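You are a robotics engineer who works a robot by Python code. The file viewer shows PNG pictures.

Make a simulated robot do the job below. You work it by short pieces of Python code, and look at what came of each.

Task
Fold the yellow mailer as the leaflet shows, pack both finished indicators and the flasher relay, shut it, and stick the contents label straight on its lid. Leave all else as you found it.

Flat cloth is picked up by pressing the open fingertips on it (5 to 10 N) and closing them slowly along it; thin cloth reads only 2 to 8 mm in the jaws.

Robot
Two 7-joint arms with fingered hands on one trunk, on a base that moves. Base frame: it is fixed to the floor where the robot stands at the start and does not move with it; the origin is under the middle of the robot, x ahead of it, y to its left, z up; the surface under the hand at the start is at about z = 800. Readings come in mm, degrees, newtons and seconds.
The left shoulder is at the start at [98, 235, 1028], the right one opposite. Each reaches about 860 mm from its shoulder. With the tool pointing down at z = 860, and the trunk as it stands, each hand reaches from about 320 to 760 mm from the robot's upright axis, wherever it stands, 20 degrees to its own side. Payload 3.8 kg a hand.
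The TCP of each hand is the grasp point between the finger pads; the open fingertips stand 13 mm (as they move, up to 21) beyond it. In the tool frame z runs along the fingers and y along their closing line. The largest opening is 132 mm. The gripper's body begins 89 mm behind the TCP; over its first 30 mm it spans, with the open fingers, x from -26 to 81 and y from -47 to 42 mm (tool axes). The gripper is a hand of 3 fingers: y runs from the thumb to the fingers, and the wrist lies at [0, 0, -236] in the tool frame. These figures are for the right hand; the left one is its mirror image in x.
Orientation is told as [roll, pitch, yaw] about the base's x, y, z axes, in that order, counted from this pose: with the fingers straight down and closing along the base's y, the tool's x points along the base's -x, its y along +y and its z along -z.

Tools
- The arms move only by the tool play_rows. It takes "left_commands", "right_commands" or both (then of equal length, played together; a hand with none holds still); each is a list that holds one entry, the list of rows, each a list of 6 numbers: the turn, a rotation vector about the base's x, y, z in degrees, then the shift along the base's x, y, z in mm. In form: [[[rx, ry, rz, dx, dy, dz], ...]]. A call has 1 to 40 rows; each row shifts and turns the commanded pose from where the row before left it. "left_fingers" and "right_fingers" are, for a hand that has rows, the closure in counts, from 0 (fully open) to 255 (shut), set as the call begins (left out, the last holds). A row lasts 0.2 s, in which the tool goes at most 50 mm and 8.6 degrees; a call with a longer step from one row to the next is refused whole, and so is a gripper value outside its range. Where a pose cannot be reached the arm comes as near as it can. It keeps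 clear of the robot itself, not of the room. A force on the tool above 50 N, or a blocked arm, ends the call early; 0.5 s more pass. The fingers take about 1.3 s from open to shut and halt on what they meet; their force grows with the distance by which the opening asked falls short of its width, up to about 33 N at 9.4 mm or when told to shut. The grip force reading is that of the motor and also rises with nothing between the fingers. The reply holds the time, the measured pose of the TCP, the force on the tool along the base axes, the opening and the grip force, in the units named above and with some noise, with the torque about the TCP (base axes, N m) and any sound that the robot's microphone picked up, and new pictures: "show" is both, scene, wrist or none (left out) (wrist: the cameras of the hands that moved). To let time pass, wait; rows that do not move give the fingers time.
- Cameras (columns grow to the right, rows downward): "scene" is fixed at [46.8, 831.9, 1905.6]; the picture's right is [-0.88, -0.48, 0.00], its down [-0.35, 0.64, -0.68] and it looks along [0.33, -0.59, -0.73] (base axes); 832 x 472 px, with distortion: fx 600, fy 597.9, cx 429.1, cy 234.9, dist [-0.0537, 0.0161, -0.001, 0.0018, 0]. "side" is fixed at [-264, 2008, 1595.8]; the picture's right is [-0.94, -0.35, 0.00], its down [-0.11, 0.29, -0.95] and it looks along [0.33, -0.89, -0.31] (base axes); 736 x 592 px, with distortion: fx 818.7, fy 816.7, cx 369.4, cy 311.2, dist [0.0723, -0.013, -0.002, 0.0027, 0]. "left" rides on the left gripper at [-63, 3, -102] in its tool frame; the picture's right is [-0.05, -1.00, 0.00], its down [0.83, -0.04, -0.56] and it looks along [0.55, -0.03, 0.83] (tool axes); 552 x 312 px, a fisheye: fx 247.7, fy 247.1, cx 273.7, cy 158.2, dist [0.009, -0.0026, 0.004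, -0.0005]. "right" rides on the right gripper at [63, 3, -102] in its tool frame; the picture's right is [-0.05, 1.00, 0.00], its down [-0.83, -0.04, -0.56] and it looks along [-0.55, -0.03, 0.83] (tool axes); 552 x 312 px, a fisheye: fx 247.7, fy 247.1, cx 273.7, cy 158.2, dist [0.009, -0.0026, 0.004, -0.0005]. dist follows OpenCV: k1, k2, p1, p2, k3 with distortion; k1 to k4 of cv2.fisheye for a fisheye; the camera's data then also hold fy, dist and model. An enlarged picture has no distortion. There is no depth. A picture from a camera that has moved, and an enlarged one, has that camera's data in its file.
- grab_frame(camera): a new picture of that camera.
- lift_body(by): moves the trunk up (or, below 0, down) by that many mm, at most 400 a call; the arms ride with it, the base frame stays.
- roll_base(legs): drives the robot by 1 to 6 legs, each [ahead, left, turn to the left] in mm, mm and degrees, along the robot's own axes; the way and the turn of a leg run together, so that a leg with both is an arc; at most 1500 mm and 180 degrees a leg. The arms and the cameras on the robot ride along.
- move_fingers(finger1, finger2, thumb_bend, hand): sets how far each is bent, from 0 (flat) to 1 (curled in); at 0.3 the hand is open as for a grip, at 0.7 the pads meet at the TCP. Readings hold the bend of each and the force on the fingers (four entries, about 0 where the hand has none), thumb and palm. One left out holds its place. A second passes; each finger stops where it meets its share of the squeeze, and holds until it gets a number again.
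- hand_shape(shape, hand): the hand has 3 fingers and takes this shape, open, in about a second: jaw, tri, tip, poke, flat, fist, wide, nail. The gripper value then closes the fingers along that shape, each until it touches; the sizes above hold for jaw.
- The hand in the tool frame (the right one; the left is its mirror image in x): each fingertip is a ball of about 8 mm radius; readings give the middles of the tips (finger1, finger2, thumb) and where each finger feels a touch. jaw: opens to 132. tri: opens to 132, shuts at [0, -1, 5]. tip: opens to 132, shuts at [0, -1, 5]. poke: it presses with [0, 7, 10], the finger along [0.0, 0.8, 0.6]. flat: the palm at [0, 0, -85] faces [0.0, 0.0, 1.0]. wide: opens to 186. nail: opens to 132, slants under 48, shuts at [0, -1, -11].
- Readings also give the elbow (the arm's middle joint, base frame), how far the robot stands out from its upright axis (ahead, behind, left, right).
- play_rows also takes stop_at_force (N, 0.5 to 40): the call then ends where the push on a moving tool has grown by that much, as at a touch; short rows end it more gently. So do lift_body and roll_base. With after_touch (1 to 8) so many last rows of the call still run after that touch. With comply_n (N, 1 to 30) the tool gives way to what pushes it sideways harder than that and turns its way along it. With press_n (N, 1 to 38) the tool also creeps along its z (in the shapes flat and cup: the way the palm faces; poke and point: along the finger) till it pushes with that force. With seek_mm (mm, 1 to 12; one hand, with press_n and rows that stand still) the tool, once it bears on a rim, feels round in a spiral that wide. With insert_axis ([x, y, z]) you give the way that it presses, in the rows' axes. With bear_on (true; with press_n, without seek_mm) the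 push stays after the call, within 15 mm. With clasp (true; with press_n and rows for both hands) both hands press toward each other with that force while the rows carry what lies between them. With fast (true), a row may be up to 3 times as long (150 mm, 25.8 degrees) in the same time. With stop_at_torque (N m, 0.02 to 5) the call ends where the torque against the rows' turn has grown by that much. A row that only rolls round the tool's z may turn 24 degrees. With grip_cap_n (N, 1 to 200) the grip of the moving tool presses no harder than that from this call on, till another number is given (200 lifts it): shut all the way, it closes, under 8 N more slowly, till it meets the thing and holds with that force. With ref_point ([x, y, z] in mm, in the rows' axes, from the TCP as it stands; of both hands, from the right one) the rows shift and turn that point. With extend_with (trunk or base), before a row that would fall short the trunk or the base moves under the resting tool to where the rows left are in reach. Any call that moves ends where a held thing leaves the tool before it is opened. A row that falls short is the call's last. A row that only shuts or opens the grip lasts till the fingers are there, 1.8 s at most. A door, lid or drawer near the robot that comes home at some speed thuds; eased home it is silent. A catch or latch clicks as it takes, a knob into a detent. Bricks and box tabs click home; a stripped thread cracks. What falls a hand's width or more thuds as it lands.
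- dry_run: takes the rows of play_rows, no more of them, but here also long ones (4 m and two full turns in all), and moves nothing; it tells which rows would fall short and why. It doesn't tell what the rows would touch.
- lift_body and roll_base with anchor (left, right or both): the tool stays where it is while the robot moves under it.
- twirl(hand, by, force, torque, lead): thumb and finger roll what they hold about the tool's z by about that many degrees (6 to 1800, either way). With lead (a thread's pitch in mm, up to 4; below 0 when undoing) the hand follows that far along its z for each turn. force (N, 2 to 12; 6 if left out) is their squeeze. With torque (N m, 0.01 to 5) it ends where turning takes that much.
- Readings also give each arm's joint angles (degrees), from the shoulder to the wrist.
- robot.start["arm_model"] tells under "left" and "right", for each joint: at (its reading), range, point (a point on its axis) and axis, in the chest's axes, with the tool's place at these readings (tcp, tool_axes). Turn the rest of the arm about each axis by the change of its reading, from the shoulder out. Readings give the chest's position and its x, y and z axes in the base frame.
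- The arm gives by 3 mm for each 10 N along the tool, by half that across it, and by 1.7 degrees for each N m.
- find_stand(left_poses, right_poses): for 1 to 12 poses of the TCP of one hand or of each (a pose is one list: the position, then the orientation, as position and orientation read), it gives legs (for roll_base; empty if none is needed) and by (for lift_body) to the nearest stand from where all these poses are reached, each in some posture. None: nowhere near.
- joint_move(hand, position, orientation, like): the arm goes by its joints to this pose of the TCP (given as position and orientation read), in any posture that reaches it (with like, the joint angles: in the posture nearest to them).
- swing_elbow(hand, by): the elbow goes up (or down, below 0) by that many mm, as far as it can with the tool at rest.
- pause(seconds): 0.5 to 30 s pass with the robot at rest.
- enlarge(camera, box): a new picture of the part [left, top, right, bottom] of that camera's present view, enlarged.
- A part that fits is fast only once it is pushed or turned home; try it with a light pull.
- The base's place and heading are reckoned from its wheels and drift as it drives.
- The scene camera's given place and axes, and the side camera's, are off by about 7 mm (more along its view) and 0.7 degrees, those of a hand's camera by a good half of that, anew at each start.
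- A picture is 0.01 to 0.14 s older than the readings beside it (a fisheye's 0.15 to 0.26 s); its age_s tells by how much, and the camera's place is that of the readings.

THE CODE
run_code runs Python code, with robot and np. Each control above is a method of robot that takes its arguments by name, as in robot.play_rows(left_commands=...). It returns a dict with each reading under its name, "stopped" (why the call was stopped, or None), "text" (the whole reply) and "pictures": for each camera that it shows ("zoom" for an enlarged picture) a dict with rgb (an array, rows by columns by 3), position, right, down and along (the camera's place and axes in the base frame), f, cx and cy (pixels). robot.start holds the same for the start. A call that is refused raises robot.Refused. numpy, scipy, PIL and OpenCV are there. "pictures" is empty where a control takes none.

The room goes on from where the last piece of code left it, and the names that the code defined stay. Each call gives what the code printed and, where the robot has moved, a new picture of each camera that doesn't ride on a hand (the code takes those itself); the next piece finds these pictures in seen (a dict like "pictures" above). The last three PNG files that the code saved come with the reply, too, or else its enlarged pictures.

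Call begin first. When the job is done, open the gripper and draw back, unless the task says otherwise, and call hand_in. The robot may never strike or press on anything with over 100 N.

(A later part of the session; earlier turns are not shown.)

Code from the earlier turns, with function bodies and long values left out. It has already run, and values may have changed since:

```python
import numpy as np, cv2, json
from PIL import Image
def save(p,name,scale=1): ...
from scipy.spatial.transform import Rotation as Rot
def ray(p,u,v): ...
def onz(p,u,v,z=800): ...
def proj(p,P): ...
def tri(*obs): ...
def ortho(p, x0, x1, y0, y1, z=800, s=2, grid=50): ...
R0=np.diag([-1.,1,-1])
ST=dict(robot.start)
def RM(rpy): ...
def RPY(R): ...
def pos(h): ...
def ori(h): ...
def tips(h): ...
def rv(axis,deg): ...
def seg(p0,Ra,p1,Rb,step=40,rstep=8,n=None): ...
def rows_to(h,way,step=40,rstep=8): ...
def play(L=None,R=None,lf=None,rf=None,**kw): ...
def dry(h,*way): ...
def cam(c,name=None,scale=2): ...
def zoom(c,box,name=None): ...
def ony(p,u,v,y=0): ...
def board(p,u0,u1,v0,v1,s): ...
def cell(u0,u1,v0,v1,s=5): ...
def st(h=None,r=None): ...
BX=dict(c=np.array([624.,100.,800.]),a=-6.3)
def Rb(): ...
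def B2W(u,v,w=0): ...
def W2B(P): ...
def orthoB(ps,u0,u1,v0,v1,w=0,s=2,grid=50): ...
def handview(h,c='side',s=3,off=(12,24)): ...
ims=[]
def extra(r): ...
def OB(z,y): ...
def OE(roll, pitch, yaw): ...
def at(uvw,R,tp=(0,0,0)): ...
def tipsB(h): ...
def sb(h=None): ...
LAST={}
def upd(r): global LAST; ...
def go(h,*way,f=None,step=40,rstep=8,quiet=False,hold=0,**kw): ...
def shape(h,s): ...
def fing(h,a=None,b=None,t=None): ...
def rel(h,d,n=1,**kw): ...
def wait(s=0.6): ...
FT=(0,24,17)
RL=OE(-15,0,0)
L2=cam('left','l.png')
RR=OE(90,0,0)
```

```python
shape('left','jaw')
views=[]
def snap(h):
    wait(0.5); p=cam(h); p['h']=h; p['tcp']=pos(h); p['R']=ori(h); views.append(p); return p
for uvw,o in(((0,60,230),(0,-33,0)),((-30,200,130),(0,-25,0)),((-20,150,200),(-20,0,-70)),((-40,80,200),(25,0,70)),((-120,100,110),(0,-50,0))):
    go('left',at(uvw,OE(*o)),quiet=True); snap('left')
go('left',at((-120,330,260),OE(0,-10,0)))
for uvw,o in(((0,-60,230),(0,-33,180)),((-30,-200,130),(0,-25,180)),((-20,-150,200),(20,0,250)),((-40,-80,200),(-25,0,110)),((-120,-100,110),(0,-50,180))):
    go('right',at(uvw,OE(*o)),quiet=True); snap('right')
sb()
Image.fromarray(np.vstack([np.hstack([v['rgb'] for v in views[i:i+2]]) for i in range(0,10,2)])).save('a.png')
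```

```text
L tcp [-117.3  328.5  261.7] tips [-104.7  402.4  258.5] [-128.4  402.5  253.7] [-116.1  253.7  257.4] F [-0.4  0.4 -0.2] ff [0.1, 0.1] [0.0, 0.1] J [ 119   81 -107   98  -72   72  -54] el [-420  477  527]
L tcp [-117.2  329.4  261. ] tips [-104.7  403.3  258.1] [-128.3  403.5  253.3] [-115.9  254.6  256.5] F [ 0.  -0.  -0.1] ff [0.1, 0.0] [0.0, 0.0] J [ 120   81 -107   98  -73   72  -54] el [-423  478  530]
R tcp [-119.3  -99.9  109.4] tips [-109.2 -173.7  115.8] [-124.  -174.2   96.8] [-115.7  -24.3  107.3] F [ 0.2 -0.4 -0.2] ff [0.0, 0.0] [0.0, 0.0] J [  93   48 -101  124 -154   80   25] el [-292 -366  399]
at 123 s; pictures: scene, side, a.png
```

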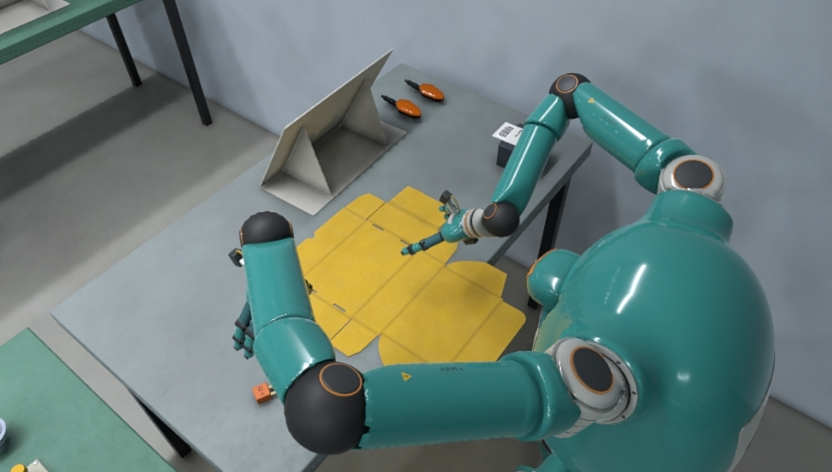

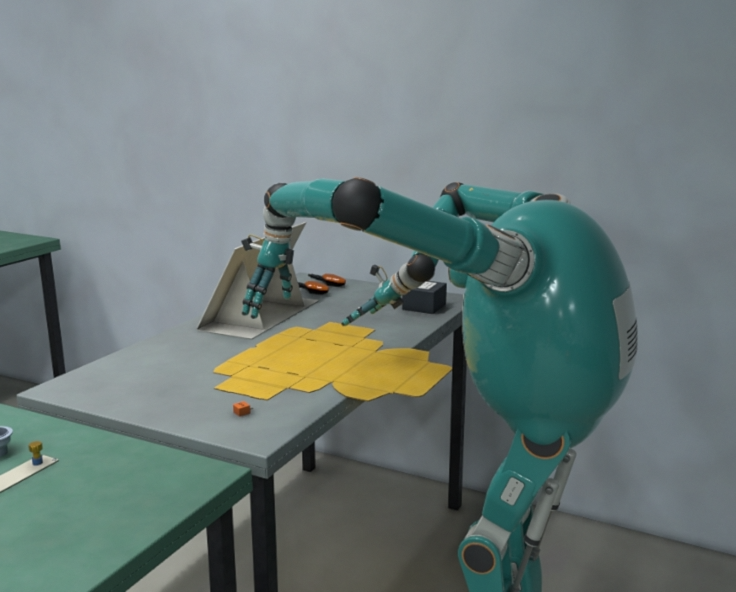

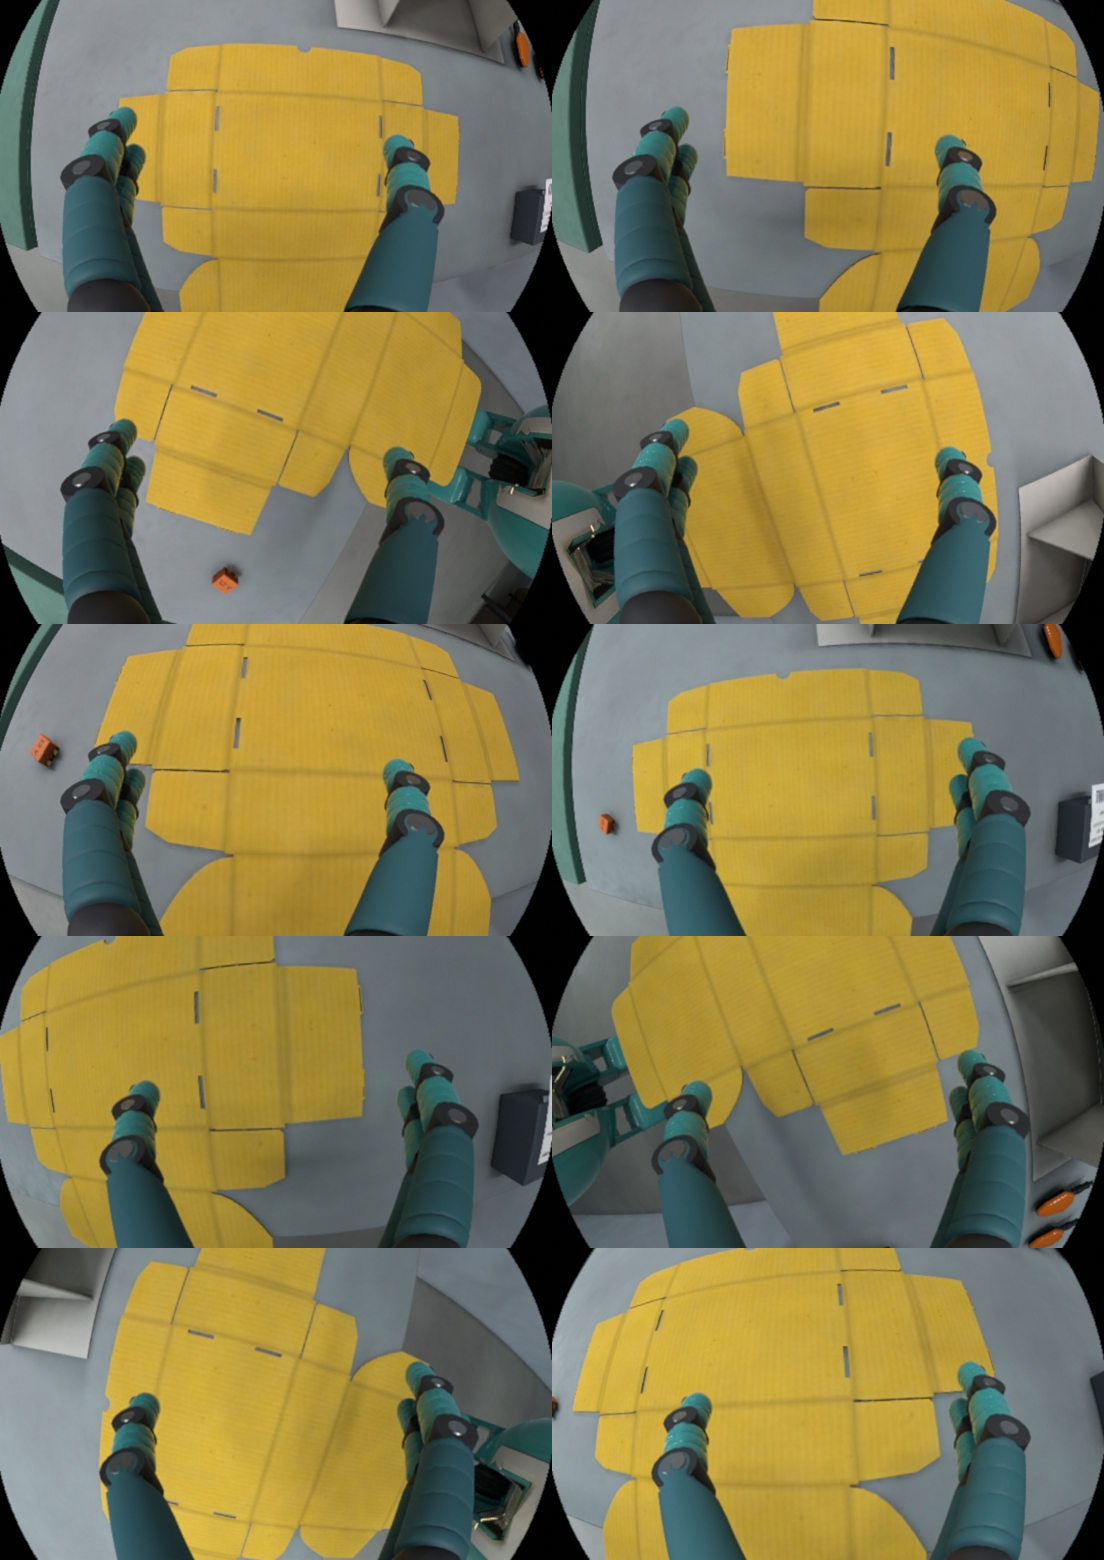

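```python
from scipy.optimize import least_squares
from scipy.ndimage import map_coordinates
def rays(p,uv):
    uv=np.atleast_2d(np.array(uv,float)); fx=p['f']; fy=p.get('fy',fx)
    x=(uv[:,0]-p['cx'])/fx; y=(uv[:,1]-p['cy'])/fy
    if p.get('model')=='fisheye':
        td=np.hypot(x,y); th=td.copy(); k=p['dist']
        for i in range(8): th=td/(1+k[0]*th**2+k[1]*th**4+k[2]*th**6+k[3]*th**8)
        s=np.sin(th)/np.maximum(td,1e-9); d=np.stack([x*s,y*s,np.cos(th)],1)
    elif p.get('dist') is not None:
        K=np.array([[fx,0,p['cx']],[0,fy,p['cy']],[0,0,1.]]); q=cv2.undistortPoints(uv[:,None],K,np.array(p['dist'],float))[:,0]
        d=np.c_[q,np.ones(len(q))]
    else: d=np.stack([x,y,np.ones_like(x)],1)
    return d
def CM(p): return np.stack([p['right'],p['down'],p['along']],1)
CAL={'left':np.zeros(6),'right':np.zeros(6)}
def fix(p,c,Rt=None):
    q=dict(p); M=CM(p)
    Rt=M if Rt is None else Rt
    dR=Rt@Rot.from_rotvec(np.radians(c[3:])).as_matrix()@Rt.T
    q['position']=np.array(p['position'])+Rt@c[:3]; M2=dR@M
    q['right'],q['down'],q['along']=M2[:,0],M2[:,1],M2[:,2]
    return q
half=[((163,15),(163,122)),((160,130),(157,180)),((143,206.5),(93,206.5)),((82,217),(79,288)),((26,291.5),(-26,291.5)),((-79,288),(-82,217)),((-93,206.5),(-143,206.5)),((-157,180),(-159.5,150)),((-240,187),(-294,187))]
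SEG=[]
for a,b in half:
    a=np.array(a,float);b=np.array(b,float); d=(b-a)/np.linalg.norm(b-a); n=np.array([d[1],-d[0]])
    for s in(1,-1): SEG.append((a*[1,s],b*[1,s],n*[1,s]))
def detect(p,rng):
    im=p['rgb'].astype(float); Y=((im[...,0]+im[...,1])/2-im[...,2])/(im.sum(-1)/3+10); G=(im[...,1]-im[...,0])/(im.sum(-1)/3+10)
    out=[]; ts=np.arange(-rng,rng+.1,0.25)
    for si,(a,b,n) in enumerate(SEG):
        for f in np.linspace(0.08,0.92,max(3,int(np.linalg.norm(b-a)/10))):
            c=a+(b-a)*f; pts=np.c_[c+ts[:,None]*n,np.zeros(len(ts))]@Rb().T+BX['c']+[0,0,BX.get('top',1)]
            uv=proj(p,pts)
            if uv[:,0].min()<30 or uv[:,0].max()>520 or uv[:,1].min()<3 or uv[:,1].max()>308: continue
            y=map_coordinates(Y,uv[:,::-1].T,order=1); g=map_coordinates(G,uv[:,::-1].T,order=1)
            if y[0]<0.6 or y[-1]>0.2 or g.max()>0.15: continue
            k=np.argmax(y<(y[0]+y[-1])/2); out.append((si,*uv[k]))
    return np.array(out)
BX['a']=-4.8; BX['c']=np.array([628.5,108.5,800.]); BX['top']=1
def solve(rng):
    obs=[detect(fix(p,CAL[p['h']],p['R']),rng) for p in views]
    ds=[rays(p,o[:,1:]) for p,o in zip(views,obs)]
    Aa=np.array([s[0] for s in SEG]);Nn=np.array([s[2] for s in SEG])
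    def res(x):
        out=[]; Rz=rv([0,0,1],x[2])
        for i,(p,o,d) in enumerate(zip(views,obs,ds)):
            c=x[4:10] if p['h']=='left' else x[10:16]
            q=fix(p,c,p['R']); w=d@CM(q).T; P=q['position']+w*((x[3]-q['position'][2])/w[:,2])[:,None]
            Q=((P-[x[0],x[1],0])@Rz)[:,:2]; si=o[:,0].astype(int)
            out.append(((Q-Aa[si]*x[16])*Nn[si]).sum(1)-x[17+si//2])
        out.append(x[4:16]/np.array([3,3,3,.4,.4,.4]*2)*2); out.append(x[17:]*2)
        return np.concatenate(out)
    x0=np.r_[BX['c'][:2],BX['a'],BX['c'][2]+BX['top'],CAL['left'],CAL['right'],1,np.zeros(9)]
    s=least_squares(res,x0,loss='soft_l1'); x=s.x
    BX['c'][:2]=x[:2];BX['a']=x[2];BX['top']=x[3]-BX['c'][2];CAL['left']=x[4:10];CAL['right']=x[10:16]
    print([len(o) for o in obs],'rms',np.sqrt(np.mean(s.fun**2)).round(2),np.round(x,2).tolist())
solve(12);solve(6);solve(5)
```

```text
[72, 39, 21, 30, 42, 60, 36, 37, 39, 46] rms 1.25 [624.94, 104.82, -6.53, 799.79, 2.38, -6.63, 1.91, 0.37, -0.01, -0.05, 2.0, -4.16, 4.63, -0.34, -0.2, -0.18, 0.99, 0.11, 0.6, -0.25, -0.33, 0.24, 0.14, -0.28, 0.08, -0.3]
[77, 49, 43, 55, 48, 78, 56, 44, 52, 53] rms 0.67 [624.74, 104.69, -6.64, 800.45, 2.4, -6.84, 2.59, 0.39, 0.01, -0.05, 1.69, -3.18, 5.52, -0.24, -0.2, -0.08, 0.99, 0.09, 0.45, -0.11, -0.36, -0.07, 0.13, -0.2, 0.0, 0.13]
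[71, 41, 42, 56, 21, 73, 48, 43, 51, 46] rms 0.53 [624.62, 104.71, -6.62, 801.65, 2.25, -6.63, 2.71, 0.4, 0.07, -0.1, 1.52, -2.6, 5.21, -0.15, -0.14, -0.08, 0.99, -0.06, 0.31, -0.11, -0.38, -0.02, 0.03, -0.1, -0.14, 0.44]
at 123 s; pictures: none, as the robot has not moved
```

```python
def detect(p,rng,b=(30,520,3,308),ymin=0.6):
    im=p['rgb'].astype(float); Y=((im[...,0]+im[...,1])/2-im[...,2])/(im.sum(-1)/3+10); G=(im[...,1]-im[...,0])/(im.sum(-1)/3+10)
    out=[]; ts=np.arange(-rng,rng+.1,0.25)
    for si,(a,b_,n) in enumerate(SEG):
        for f in np.linspace(0.08,0.92,max(3,int(np.linalg.norm(b_-a)/10))):
            c=(a+(b_-a)*f)*0.993; pts=np.c_[c+ts[:,None]*n,np.zeros(len(ts))]@Rb().T+BX['c']+[0,0,BX.get('top',1)]
            uv=proj(p,pts)
            if uv[:,0].min()<b[0] or uv[:,0].max()>b[1] or uv[:,1].min()<b[2] or uv[:,1].max()>b[3]: continue
            y=map_coordinates(Y,uv[:,::-1].T,order=1); g=map_coordinates(G,uv[:,::-1].T,order=1)
            if y[0]<ymin or y[-1]>0.2 or g.max()>0.18: continue
            k=np.argmax(y<(y[0]+y[-1])/2); out.append((si,*uv[k]))
    return np.array(out)
go('right',at((-150,-330,260),OE(0,-20,180)))
wait(0.5)
Aa=np.array([s[0] for s in SEG])*0.993;Nn=np.array([s[2] for s in SEG])
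for c,box,c0 in(('scene',[230,170,550,400],np.zeros(6)),('side',[200,300,470,420],np.array([0,0,0,0.7,0.3,0]))):
    z=robot.enlarge(camera=c,box=box)['pictures']['zoom']; full=robot.grab_frame(camera=c)['pictures'][c]; Rt=CM(full)
    CAL[c]=c0.copy()
    if c=='side':
        # coarse start from one known corner
        P=B2W(79*.993,291.5*.993,1.5)
        CAL[c][3:5]=least_squares(lambda a:proj(fix(full,np.r_[0,0,0,a,0]),P)[0]-[214,389],[0,0]).x
    for rng in(16,10,7):
        o=detect(fix(z,CAL[c],Rt),rng,(2,z['rgb'].shape[1]-2,2,z['rgb'].shape[0]-2),0.5); d=rays(z,o[:,1:]); si=o[:,0].astype(int)
        def res(x):
            q=fix(z,x,Rt); w=d@CM(q).T; P=q['position']+w*((801.5-q['position'][2])/w[:,2])[:,None]
            Q=((P-BX['c'])@Rb())[:,:2]
            return np.r_[((Q-Aa[si])*Nn[si]).sum(1),x/np.array([6,6,12,.6,.6,.6])*1.5]
        s=least_squares(res,CAL[c],loss='soft_l1'); CAL[c]=s.x; print(c,len(o),np.sqrt(np.mean(s.fun**2)).round(2),s.x.round(2).tolist())
    CAL[c+'R']=Rt
def calib(p,c):
    return fix(p,CAL[c],ori(c) if c in('left','right') else CAL[c+'R'])
def cam(c,name=None,scale=2):
    p=calib(robot.grab_frame(camera=c)['pictures'][c],c)
    if name: save(p,name,scale)
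    return p
def zoom(c,box,name=None):
    p=calib(robot.enlarge(camera=c,box=[int(x) for x in box])['pictures']['zoom'],c)
    if name: save(p,name)
    return p
shape('left','flat')
RL=OE(-15,0,0)
go('left',at((-30,60,100),RL,FT),at((-30,60,22),RL,FT))
rel('left',(0,0,-20),10,stop_at_force=3)
wait(); sb('left')
```

```text
R tcp [-151.  -330.2  260.8] tips [-138.8 -403.9  260.6] [-161.2 -404.5  251.6] [-149.1 -254.6  257.8] F [-0.9 -0.1  0. ] ff [0.1, 0.0] [0.0, 0.0] J [112  92 -97 116 -86  69 -43] el [-464 -516  508]
scene 61 1.54 [2.72, 1.39, 13.02, -0.02, 0.14, -0.89]
scene 61 0.57 [4.07, 2.21, 14.58, 0.01, 0.09, -0.9]
scene 61 0.59 [4.32, 2.4, 14.55, 0.02, 0.08, -0.9]
side 102 0.89 [-1.12, 2.75, 27.73, 0.65, 0.29, -0.0]
side 102 0.89 [-0.75, 3.14, 29.04, 0.66, 0.28, 0.02]
side 101 0.8 [-0.96, 3.91, 30.54, 0.68, 0.29, 0.04]
L tcp [-31.2  41.   44.8] tips [-18.9  61.9  22.4] [-42.5  62.1  23. ] [-31.1  63.5  37.8] F [ 0.2  0.8 -0.3] ff [0.0, 0.1] [0.0, 0.0] J [  95   28 -100   50  -58   60  -58] el [-266  254  372]
   >> stopped in row 8 (left hand): the force on the tool changed by as much as was asked; the commanded pose now lies on the row's line, as far along as the tool got
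STOPPED stopped in row 8 (left hand): the force on the tool changed by as much as was asked; the commanded pose now lies on the row's line, as far along as the tool got
L tcp [-31.8  40.9  34.1] tips [-19.5  61.9  11.7] [-43.1  62.1  12.3] [-31.7  63.5  27.2] F [-0.4 -0.   0.5] ff [0.1, 0.0] [0.0, 0.0] J [  94   27 -100   49  -59   60  -58] el [-268  251  367]
L tcp [-31.6  40.9  34.2] tips [-19.3  61.9  11.8] [-42.9  62.   12.4] [-31.5  63.5  27.2] F [-0.  -0.   0.5] ff [0.0, 0.0] [0.0, 0.1] J [  94   27 -100   49  -59   59  -58] el [-268  251  367]
at 131 s; pictures: scene, side, 163_zoom.png, 165_zoom.png
```

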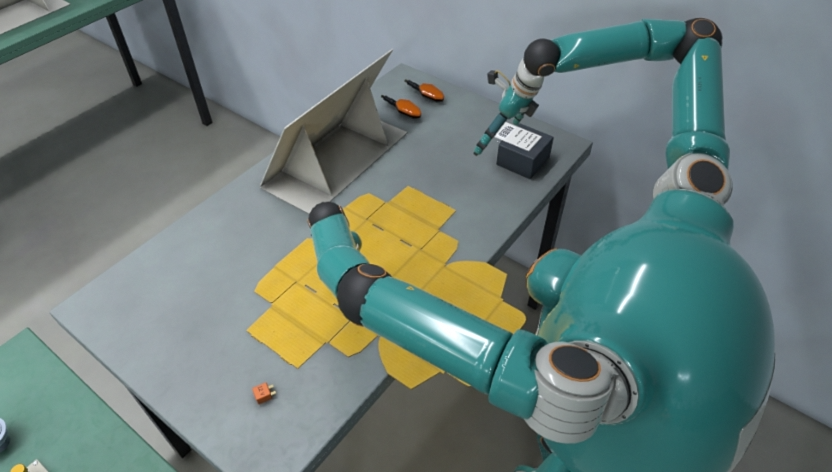

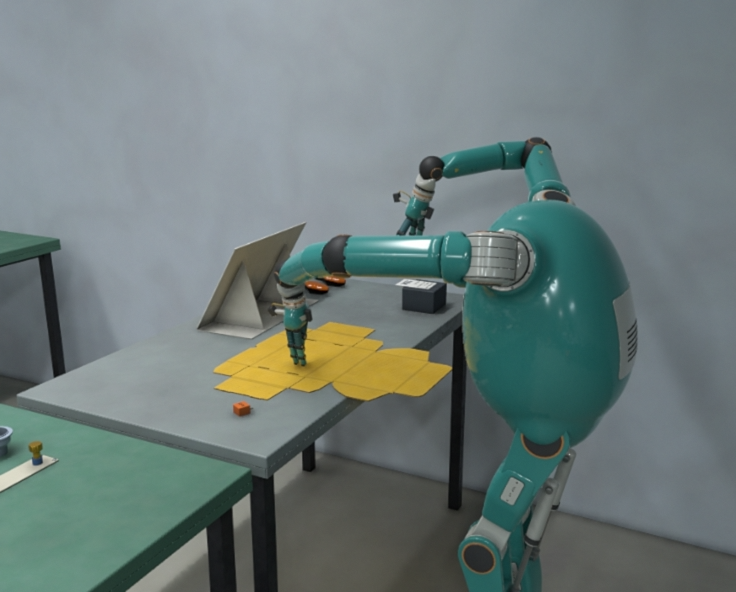

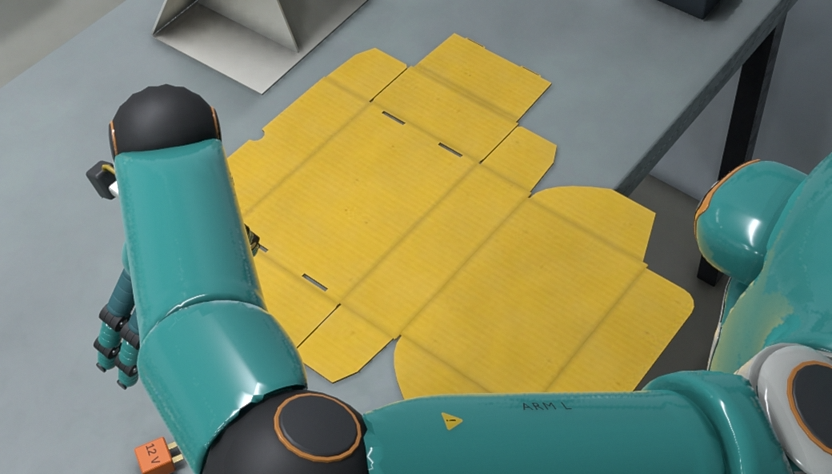

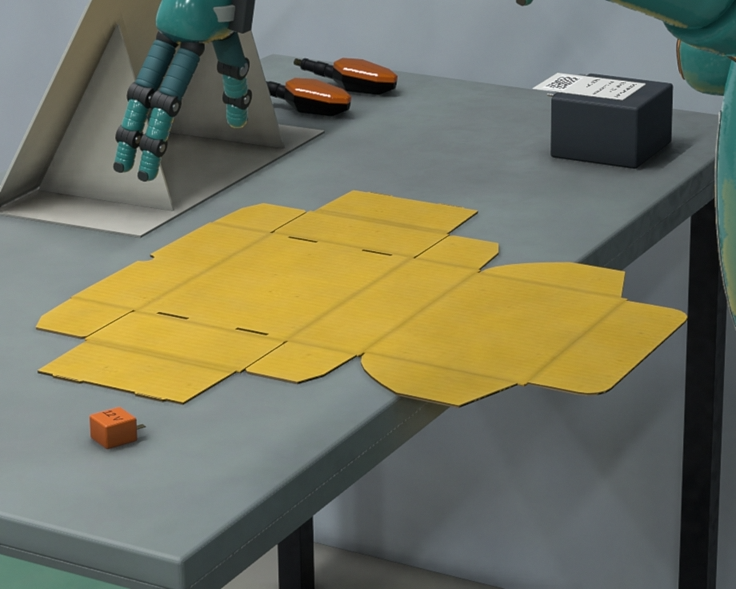

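```python
rel('left',(0,0,25),quiet=True)
RL=OE(-35,0,0)
go('left',at((10,95,35),RL,FT),at((10,95,15),RL,FT))
r=rel('left',(0,0,0),5,press_n=12,insert_axis=[0,0,-1],bear_on=True)
shape('right','flat')
RR=OB((0.25,1,0),(0,0,1))
go('right',at((-200,-300,230),OE(10,0,90),FT),at((-300,-260,200),OE(30,0,0),FT),at((-310,-250,120),RR,FT))
sb()
```

```text
L tcp [10.2 84.2 43. ] tips [22.5 96.2 14.8] [-1.1 96.5 15.2] [ 10.3 103.   28.7] F [-0.4 -0.  -0.3] ff [0.0, 0.1] [0.0, 0.0] J [ 84  25 -84  22 -46  69 -89] el [-273  257  316]
   >> left_still pressing with: 12
L tcp [11.  85.7 38.4] tips [23.2 96.8 11.4] [-1.  95.3 11.8] [ 10.3 104.1  24.3] F [-2.1  2.  10.1] ff [0.1, 0.0] [0.0, 0.1] J [ 84  21 -83  15 -45  72 -92] el [-276  239  311]
   >> left_still pressing with: 12
   >> left_still pressing with: 12
R tcp [-311.8 -265.7   97.4] tips [-319.6 -247.3  122.1] [-295.6 -253.6  121.6] [-311.7 -265.   120.8] F [ 0.1 -0.2 -0.1] ff [0.1, 0.1] [0.1, 0.1] J [  64   85 -120  100   36   72   13] el [-469 -541  373]
L tcp [10.5 87.1 39.1] tips [22.7 96.4 12.8] [-1.7 96.4 12.8] [ 10.9 103.7  24.8] F [-2.2  2.9 12.6] ff [0.1, 0.1] [0.0, 0.0] J [ 84  20 -85  11 -43  73 -94] el [-278  230  308]
R tcp [-311.8 -265.7   97.4] tips [-319.6 -247.3  122.1] [-295.6 -253.6  121.6] [-311.7 -265.   120.8] F [ 0.1 -0.2 -0.1] ff [0.1, 0.1] [0.1, 0.1] J [  64   85 -120  100   36   72   13] el [-469 -541  373]
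at 143 s; pictures: scene, side
```

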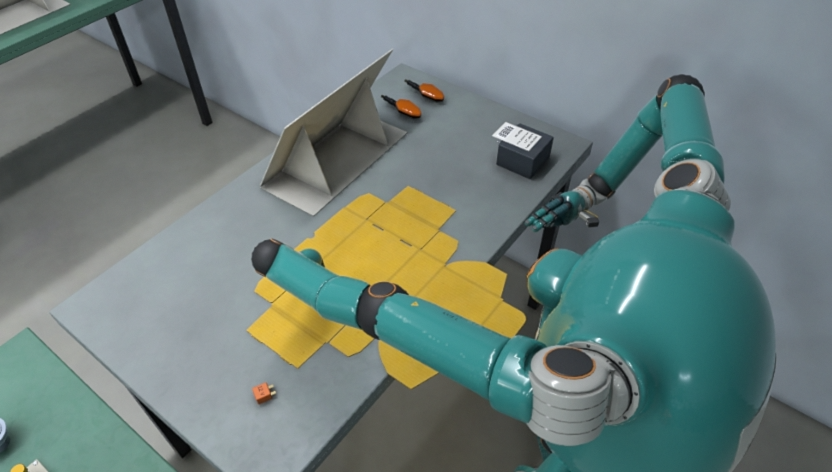

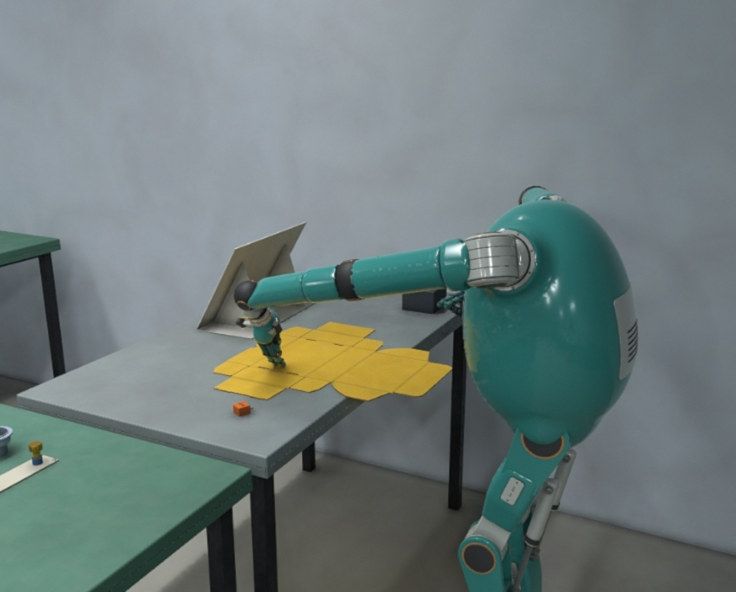

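```python
rel('left',(0,0,30),2)
r=upd(robot.lift_body(by=-110,anchor='both')); extra(r); print(ST['chest position']); sb()
go('left',at((10,95,35),RL,FT),at((10,95,15),RL,FT))
r=rel('left',(0,0,0),5,press_n=12,insert_axis=[0,0,-1],bear_on=True)
go('right',at((-295,-250,100),RR,FT),at((-295,-250,-22),RR,FT),step=25,stop_at_force=5)
wait(); cam('right','r.png')
```

```text
L tcp [10.7 83.9 61.7] tips [22.3 93.8 35.1] [-1.7 94.8 34.5] [ 10.1 101.9  47.4] F [-0.4  0.8  0.6] ff [0.0, 0.1] [0.1, 0.1] J [ 86  28 -87  28 -43  68 -86] el [-274  271  332]
[48.1, 168.8, 1066.9]
L tcp [ 9.9 84.3 61.3] tips [21.5 94.2 34.7] [-2.5 95.2 34.1] [  9.3 102.3  47. ] F [ 0.4 -1.2  0.5] ff [0.1, 0.1] [0.1, 0.1] J [112  57 -85  70 -51  62 -63] el [-243  377  297]
R tcp [-312.  -265.3   97.2] tips [-319.8 -246.9  121.9] [-295.8 -253.2  121.4] [-312.  -264.6  120.6] F [-0.5 -0.9 -0.3] ff [0.0, 0.0] [0.1, 0.1] J [  83  116 -113  124   26   67   24] el [-517 -555  349]
L tcp [13.4 84.4 43.4] tips [24.8 94.5 16.8] [ 0.8 95.5 16.3] [ 12.8 102.5  29.2] F [ 0.9  0.  -0.3] ff [0.1, 0.1] [0.0, 0.0] J [111  56 -85  69 -51  61 -64] el [-240  371  286]
   >> left_still pressing with: 12
L tcp [11.6 86.3 38. ] tips [23.4 96.2 11.8] [-0.7 96.1 10.9] [ 11.1 103.7  25.5] F [-1.   1.8  8.1] ff [0.0, 0.1] [0.0, 0.0] J [110  55 -85  68 -51  61 -64] el [-242  371  282]
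   >> left_still pressing with: 12
R tcp [-299.9 -266.3  -45.7] tips [-307.7 -247.9  -21. ] [-283.7 -254.2  -21.5] [-299.9 -265.6  -22.3] F [0.5 0.2 0.9] ff [0.1, 0.0] [0.0, 0.0] J [  69   90 -114  102   35   73    7] el [-424 -543  241]
   >> left_still pressing with: 12
at 157 s; pictures: scene, side, r.png
```

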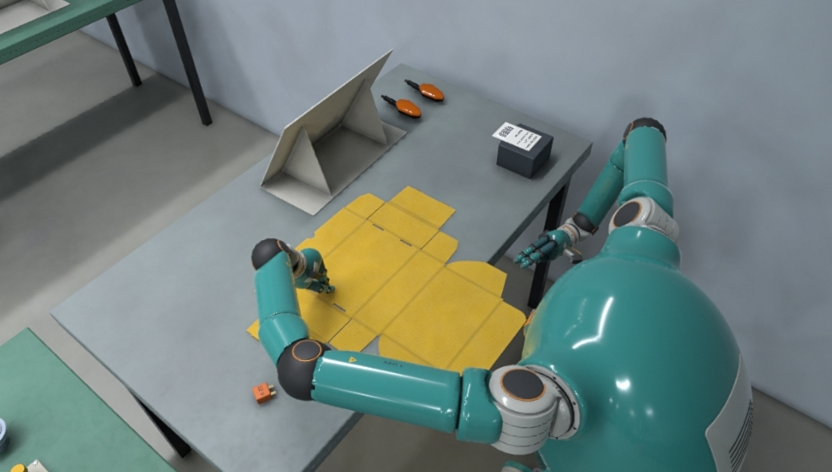

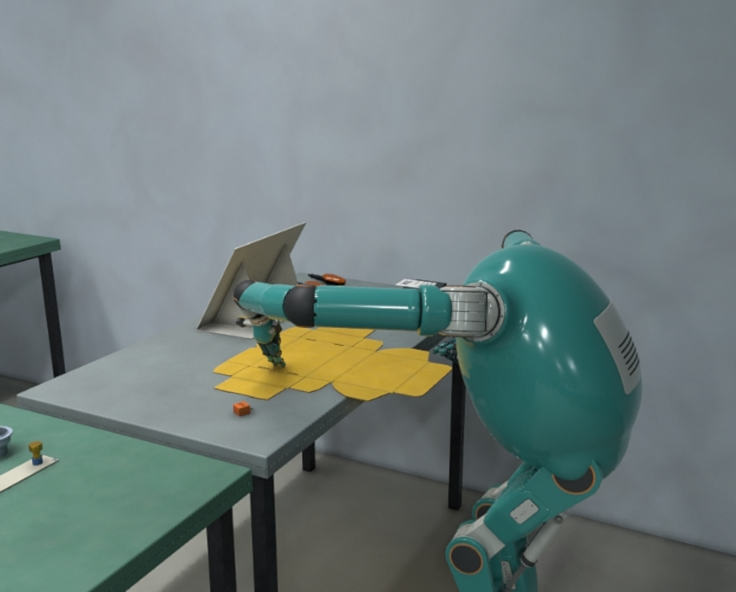

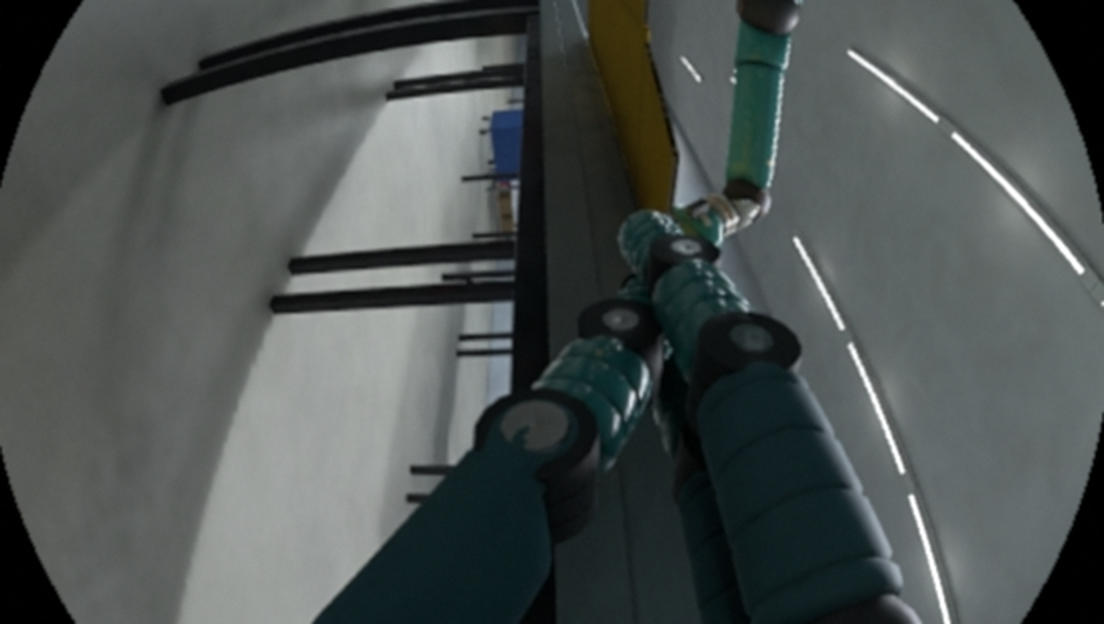

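```python
def mf(h,s=0.6):
    wait(s); return np.array(ST.get(h+'_mean force',ST[h+'_wrist_force']))@Rb()
go('right',at((-280,-115,-22),RR,FT),step=25,stop_at_force=4)
print(LAST['text'])
F0=mf('right'); print(F0, [k for k in LAST if 'force' in k])
def arcB(th,r=195,off=-11): # point under the back wall plane
    t=np.radians(th); return (-85-r*np.cos(t)+off*np.sin(t), 1+r*np.sin(t)+off*np.cos(t))
for th in(3,8,15,25,40):
    u,w=arcB(th); go('right',at((u,-115,w),RR,FT),step=10,quiet=True); F=mf('right'); print(th,F.round(2).tolist(),tipsB('right')[1])
sb()
z=zoom('side',[200,250,500,430],'z.png')
```

```text
>> left_still pressing with: 12
R tcp [-284.2 -131.8  -46. ] tips [-292.  -113.4  -21.3] [-268.  -119.7  -21.8] [-284.2 -131.1  -22.6] F [0.5 0.1 0.6] ff [0.0, 0.1] [0.1, 0.0] J [  74   80 -110  116   48   53   -5] el [-383 -522  204]
t: 162.6
left_position: [646.2, 189.3, 837.7]
left_orientation: [-34.7, -0.2, -6.4]
left_wrist_force: [-0.7, 2.5, 11.6]
left_still pressing with: 12
left_torque: [0.22, 0.01, -0.01]
left_grip_width: 0.0
left_gripper_force: 0.1
left_shape: flat
left_bend: [0.57, 0.57, 0.17]
left_finger forces: [0.1, 0.1, 0.1, 0.1, 0.1, 0.0]
left_fingertips: [[-11.8, 23.0, 16.0], [12.3, 23.5, 16.7], [0.2, 21.7, 1.7]]
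left_joint angles: [110.6, 55.9, -85.2, 69.0, -51.5, 61.1, -63.8]
left_elbow: [430.6, 502.7, 1079.4]
right_position: [327.1, 6.5, 754.0]
right_orientation: [90.0, -0.1, -20.7]
right_wrist_force: [0.5, 0.0, 0.6]
right_torque: [0.03, 0.0, 0.0]
right_grip_width: 0.0
right_gripper_force: 0.1
right_shape: flat
right_bend: [0.56, 0.56, 0.16]
right_finger forces: [0.0, 0.1, 0.1, 0.1, 0.1, 0.0]
right_fingertips: [[12.0, 24.7, 16.0], [-12.8, 24.2, 15.7], [0.1, 23.4, 0.7]]
right_joint angles: [73.6, 79.6, -110.5, 115.5, 47.6, 53.0, -5.2]
right_elbow: [184.0, -369.9, 1003.9]
right joints allow a turn about the tool's z of: [190.0, -260.0]
trunk travel left (down, up): [-365.0, 116.0]
robot x, y, heading: [3.9, 170.2, -6.8]
stands out: [720.0, 280.0, 451.0, 596.0]
chest position: [48.6, 167.1, 1064.4]
chest axes: [[0.8796, -0.1014, -0.4648], [0.1145, 0.9934, 0.0], [0.4617, -0.0532, 0.8854]]
   >> left_still pressing with: 12
[ 0.2  0.3 -0.3] ['left_wrist_force', 'left_mean force', 'left_gripper_force', 'left_finger forces', 'right_wrist_force', 'right_mean force', 'right_gripper_force', 'right_finger forces']
   >> left_still pressing with: 12 | right_touch: [-, [-11.5, 38.3, -39.0], -]
   >> left_still pressing with: 12 | right_touch: [-, [-12.2, 36.8, -39.8], -]
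3 [-0.08, -0.55, -0.73] [-269.6 -117.3   -2.4]
   >> left_still pressing with: 12 | right_touch: [-, [-12.4, 37.5, -38.2], -]
   >> left_still pressing with: 12 | right_touch: [-, [-13.1, 37.5, -37.8], -]
8 [-0.53, -0.01, -0.6] [-268.1 -120.1    8.3]
   >> left_still pressing with: 12 | right_touch: [-, [-13.5, 35.5, -37.5], -]
   >> left_still pressing with: 12 | right_touch: [-, [-13.8, 33.5, -39.5], -]
15 [-0.35, 0.01, -0.98] [-265.1 -121.9   26.5]
   >> left_still pressing with: 12 | right_touch: [-, [-14.8, 31.4, -37.7], -]
   >> left_still pressing with: 12 | right_touch: [-, [-15.0, 31.7, -38.9], -]
25 [-0.1, -0.65, -1.79] [-255.7 -122.3   54.1]
   >> left_still pressing with: 12
   >> left_still pressing with: 12
40 [-0.33, -0.7, -1.88] [-231.3 -119.1  106.4]
L tcp [12.4 85.5 37.2] tips [24.7 94.6 11.2] [ 0.  94.1 11.6] [ 12.2 102.3  23.4] F [-0.3  1.5 12.8] ff [0.1, 0.1] [0.0, 0.1] J [111  56 -85  69 -52  61 -64] el [-240  375  281]
R tcp [-246.1 -131.    94.3] tips [-253.1 -112.7  118. ] [-231.3 -119.1  106.4] [-245.7 -130.   117.4] F [-0.3 -0.7 -1.9] ff [0.0, 0.1] [0.0, 0.0] J [  88   98 -104  131   44   42   15] el [-426 -540  301]
at 173 s; pictures: scene, side, z.png
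```

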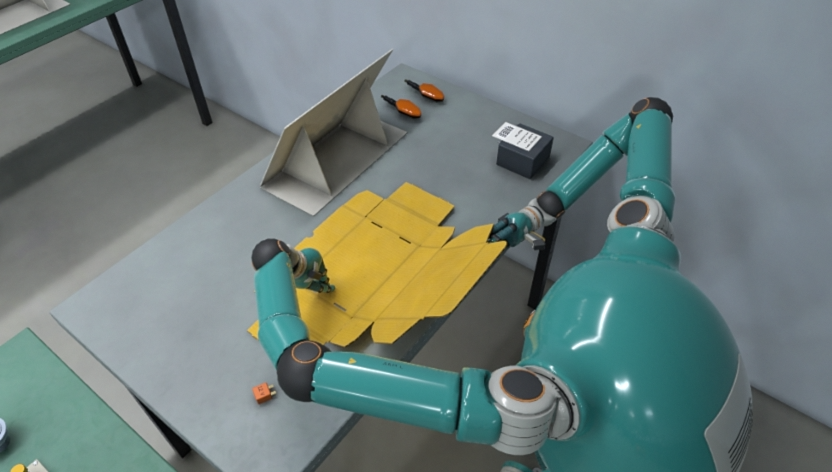

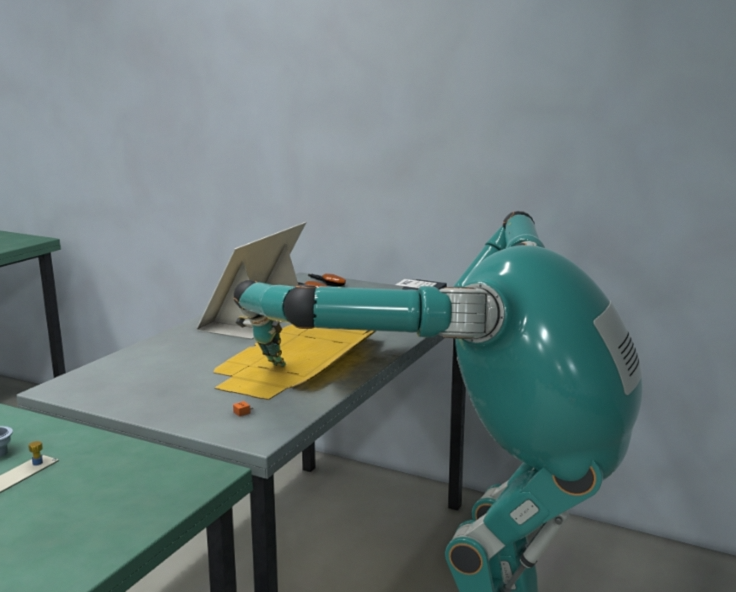

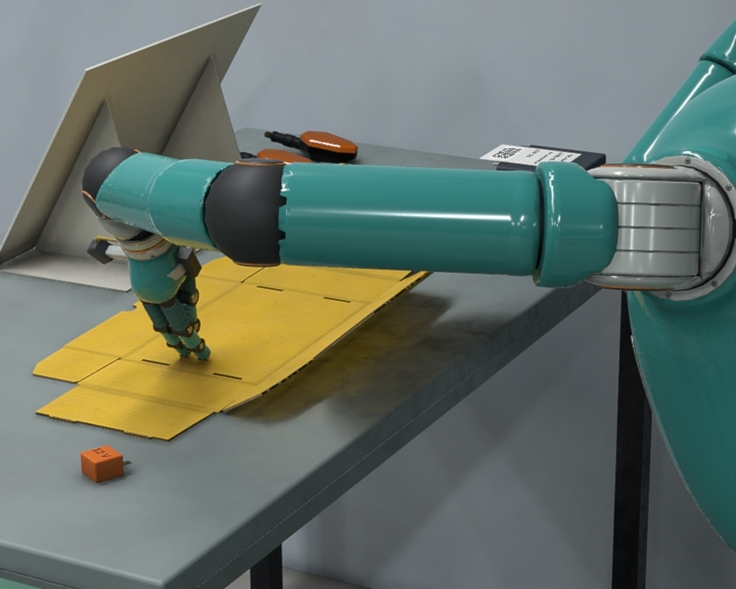

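```python
def extra(r):
    out=[]
    for ln in r['text'].split('\n'):
        k=ln.split(':')[0]
        if k in robot.start or 'joints allow' in k or 'mean force' in k or 'still pressing' in k or '_touch' in k: continue
        out.append(ln)
    s=' | '.join(out)
    if s.strip(): print('   >>',s)
zs=zoom('scene',[230,160,550,380],'z.png')
Lp=cam('left','l.png'); Rp=cam('right','r.png')
print(ST.get('left_touch'),ST.get('right_touch'))
```

```text
None [None, [-15.0, 31.7, -38.9], None]
at 173 s; pictures: z.png, l.png, r.png
```

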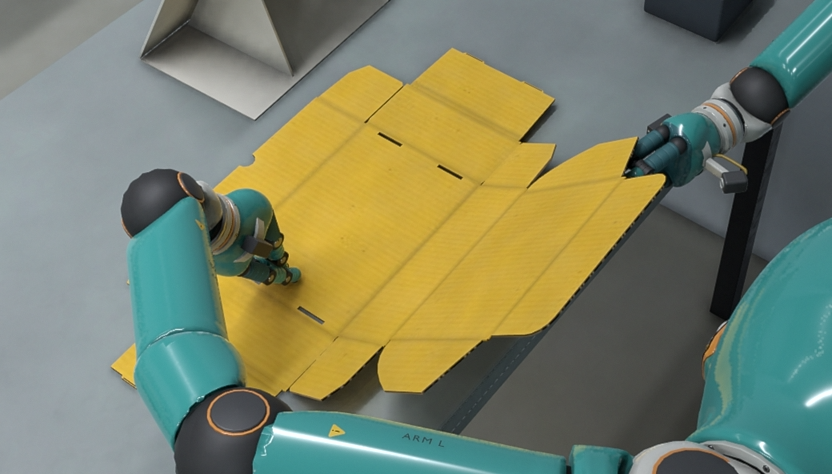

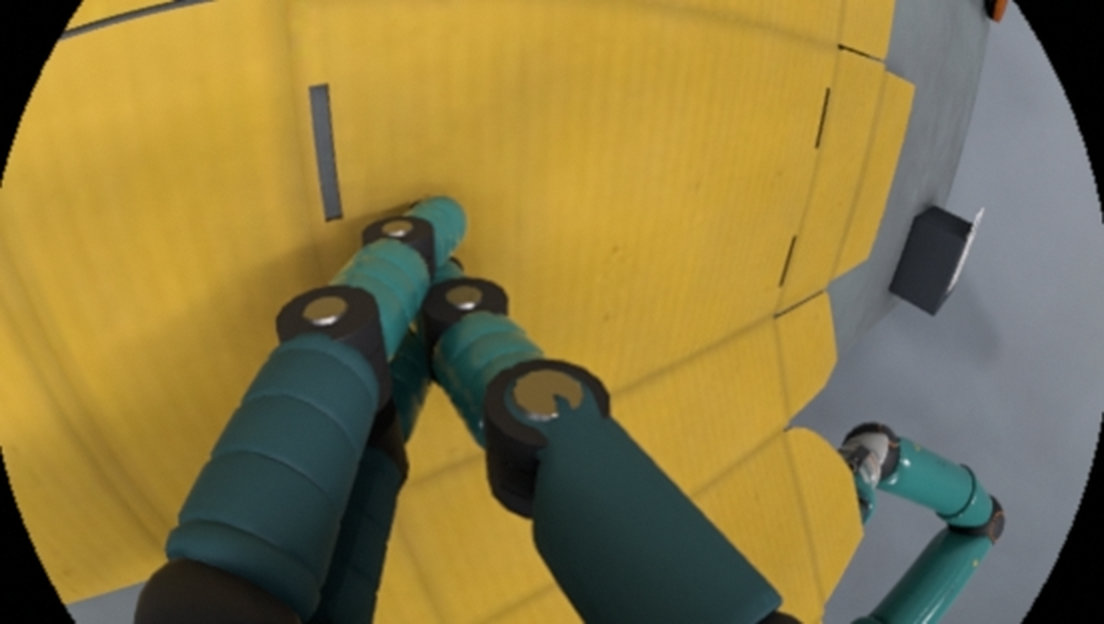

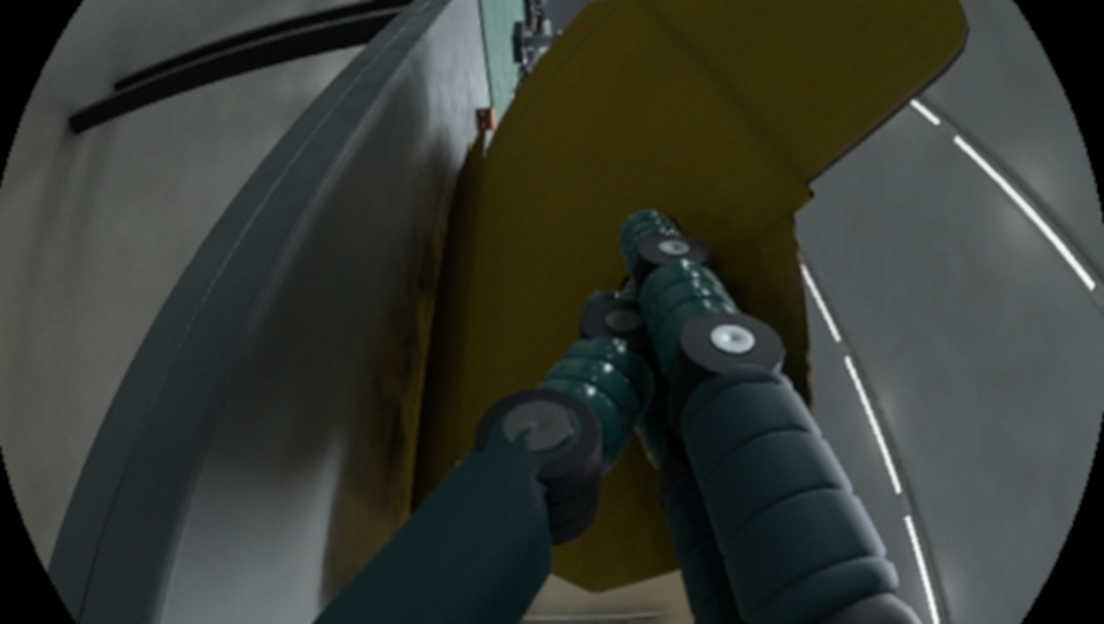

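```python
print(ST['right_fingertips'],ST['right_orientation'],ST['right_bend'])
K=0.993
def mir(P): return [(a,-b) for a,b in P]
def sym(P): return P+mir(P)[::-1]
PAN={} # name: parent, hinge point, hinge axis (so that + folds up/in), polygon
PAN['base']=(None,None,None,[(85,128),(85,-128),(-85,-128),(-85,128)])
PAN['front']=('base',(85,0),(0,-1),sym([(85,126),(163,126),(163,11),(152,0)]))
PAN['back']=('base',(-85,0),(0,1),sym([(-85,126),(-164,126)]))
PAN['lid']=('back',(-164,0),(0,1),sym([(-164,118),(-331,118)]))
PAN['tuck']=('lid',(-331,0),(0,1),sym([(-331,114),(-380,112),(-394,106),(-400,92)]))
for s,n in((1,'L'),(-1,'R')):
    f=lambda P:[(a,b*s) for a,b in P]
    PAN['ef'+n]=('front',(0,126*s),(s,0),f([(87.5,126),(87.5,202),(91,206.5),(145,206.5),(157,182),(160.5,126)]))
    PAN['eb'+n]=('back',(0,126*s),(s,0),f([(-87.5,126),(-87.5,202),(-91,206.5),(-145,206.5),(-157,182),(-161,126)]))
    PAN['o'+n]=('base',(0,128*s),(s,0),f([(86,128),(86,208),(-86,208),(-86,128)]))
    PAN['s'+n]=('o'+n,(0,208*s),(s,0),f([(82,208),(82,215),(-82,215),(-82,208)]))
    PAN['i'+n]=('s'+n,(0,215*s),(s,0),f([(82,215),(79,291.5),(60,291.5),(59,294.5),(31,294.5),(30,291.5),(-30,291.5),(-31,294.5),(-59,294.5),(-60,291.5),(-79,291.5),(-82,215)]))
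    PAN['d'+n]=('lid',(0,117*s),(s,0),f([(-166,117),(-168,130),(-175,142),(-185,155),(-198,165),(-215,176),(-235,187),(-297,187),(-329,117)]))
ANG={k:0. for k in PAN if k!='base'}; ANG.update(du=0.,dv=0.,dw=0.,rx=0.,ry=0.,rz=0.)
def frames(A):
    T={}
    for k,(par,hp,ax,poly) in PAN.items():
        if par is None:
            T[k]=(Rot.from_euler('xyz',[A['rx'],A['ry'],A['rz']],degrees=True).as_matrix(),np.array([A['du'],A['dv'],A['dw']+1.2]))
        else:
            Rp,tp=T[par]; R=rv([*ax,0],A[k]); h=np.array([*hp,0.])*K
            T[k]=(Rp@R,tp+Rp@(h-R@h))
    return T
def ptB(k,a,b,n=0,A=None,T=None):
    T=T or frames(A or ANG); R,t=T[k]; return R@np.array([a*K,b*K,n])+t
def overlay(p,A=None,name=None,scale=1,col=(255,0,255)):
    A=A or ANG; T=frames(A); im=cv2.resize(np.ascontiguousarray(p['rgb']),None,fx=scale,fy=scale,interpolation=cv2.INTER_CUBIC)
    for k,(par,hp,ax,poly) in PAN.items():
        P=np.array([B2W(*ptB(k,a,b,0,T=T)) for a,b in poly+poly[:1]])
        Q=np.concatenate([np.linspace(P[i],P[i+1],12) for i in range(len(P)-1)])
        ok=(Q-p['position'])@p['along']>5
        uv=(proj(p,Q)+.5)*scale-.5
        for i in range(len(uv)-1):
            if ok[i] and ok[i+1] and np.abs(uv[i:i+2]).max()<5000 and i%3!=2: cv2.line(im,tuple(np.round(uv[i]).astype(int)),tuple(np.round(uv[i+1]).astype(int)),col,1)
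    if name: Image.fromarray(im).save(name)
    return im
def fitA(obs,free,prior=30,verbose=True):
    # obs: (pic, scale, panel, a, b, u, v)
    x0=np.array([ANG[k] for k in free])
    def res(x):
        A=dict(ANG); A.update(zip(free,x)); T=frames(A); out=[]
        for p,sc,k,a,b,u,v in obs:
            P=B2W(*ptB(k,a,b,0,T=T)); o,w=ray(p,(u+.5)/sc-.5,(v+.5)/sc-.5); d=P-o; out.append(d-w*(d@w))
        return np.r_[np.concatenate(out),(x-x0)/prior]
    s=least_squares(res,x0,loss='soft_l1',f_scale=2); ANG.update(zip(free,map(float,s.x)))
    if verbose: print({k:round(ANG[k],1) for k in free},'err',np.linalg.norm(s.fun[:3*len(obs)].reshape(-1,3),axis=1).round(1))
obs=[(zs,1,'iR',79,-291.5,452,48),(zs,1,'iR',-79,-291.5,555,99),(zs,1,'base',45,-122.5,390,138),(zs,1,'base',-45,-122.5,450,172),(zs,1,'base',-45,122.5,311,315),
(zs,1,'front',152,0,254,159),(zs,1,'back',-164,-124,528,188),(zs,1,'back',-164,124,384,347),(zs,1,'lid',-331,-118,625,177),(zs,1,'lid',-331,118,490,337),(zs,1,'dR',-297,-187,637,138),(zs,1,'dL',-297,187,424,393),(zs,1,'iL',79,291.5,110,366),(zs,1,'ebR',-145,-206.5,555,144),
(Lp,2,'base',45,-122.5,823,118),(Lp,2,'base',-45,-122.5,788,261),(Lp,2,'base',-45,122.5,325,152),(Lp,2,'back',-164,-124,788,428),(Lp,2,'iR',79,-291.5,914,86),(Lp,2,'iR',-79,-291.5,868,259),(Lp,2,'ebR',-145,-206.5,836,360)]
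fitA(obs,['du','dv','dw','rx','ry','rz','front','back','lid','dR','oL','oR'])
overlay(zs,name='z.png',scale=1.5)
```

```text
[[11.2, 23.7, 16.1], [-11.5, 12.1, 15.1], [-0.1, 23.1, 1.1]] [89.9, 0.0, -20.5] [0.55, 0.62, 0.16]
{'du': 3.3, 'dv': -2.4, 'dw': 2.9, 'rx': -1.9, 'ry': 0.3, 'rz': 0.3, 'front': 5.8, 'back': 31.0, 'lid': 10.6, 'dR': 2.3, 'oL': 1.6, 'oR': -0.7} err [ 1.6  1.8  0.4  0.9  0.8  2.5  1.   2.8  2.8  2.8  2.8  3.7  1.7  2.7  2.4  1.3 82.6  1.9  1.7  1.3  0.9]
at 173 s; pictures: z.png
```

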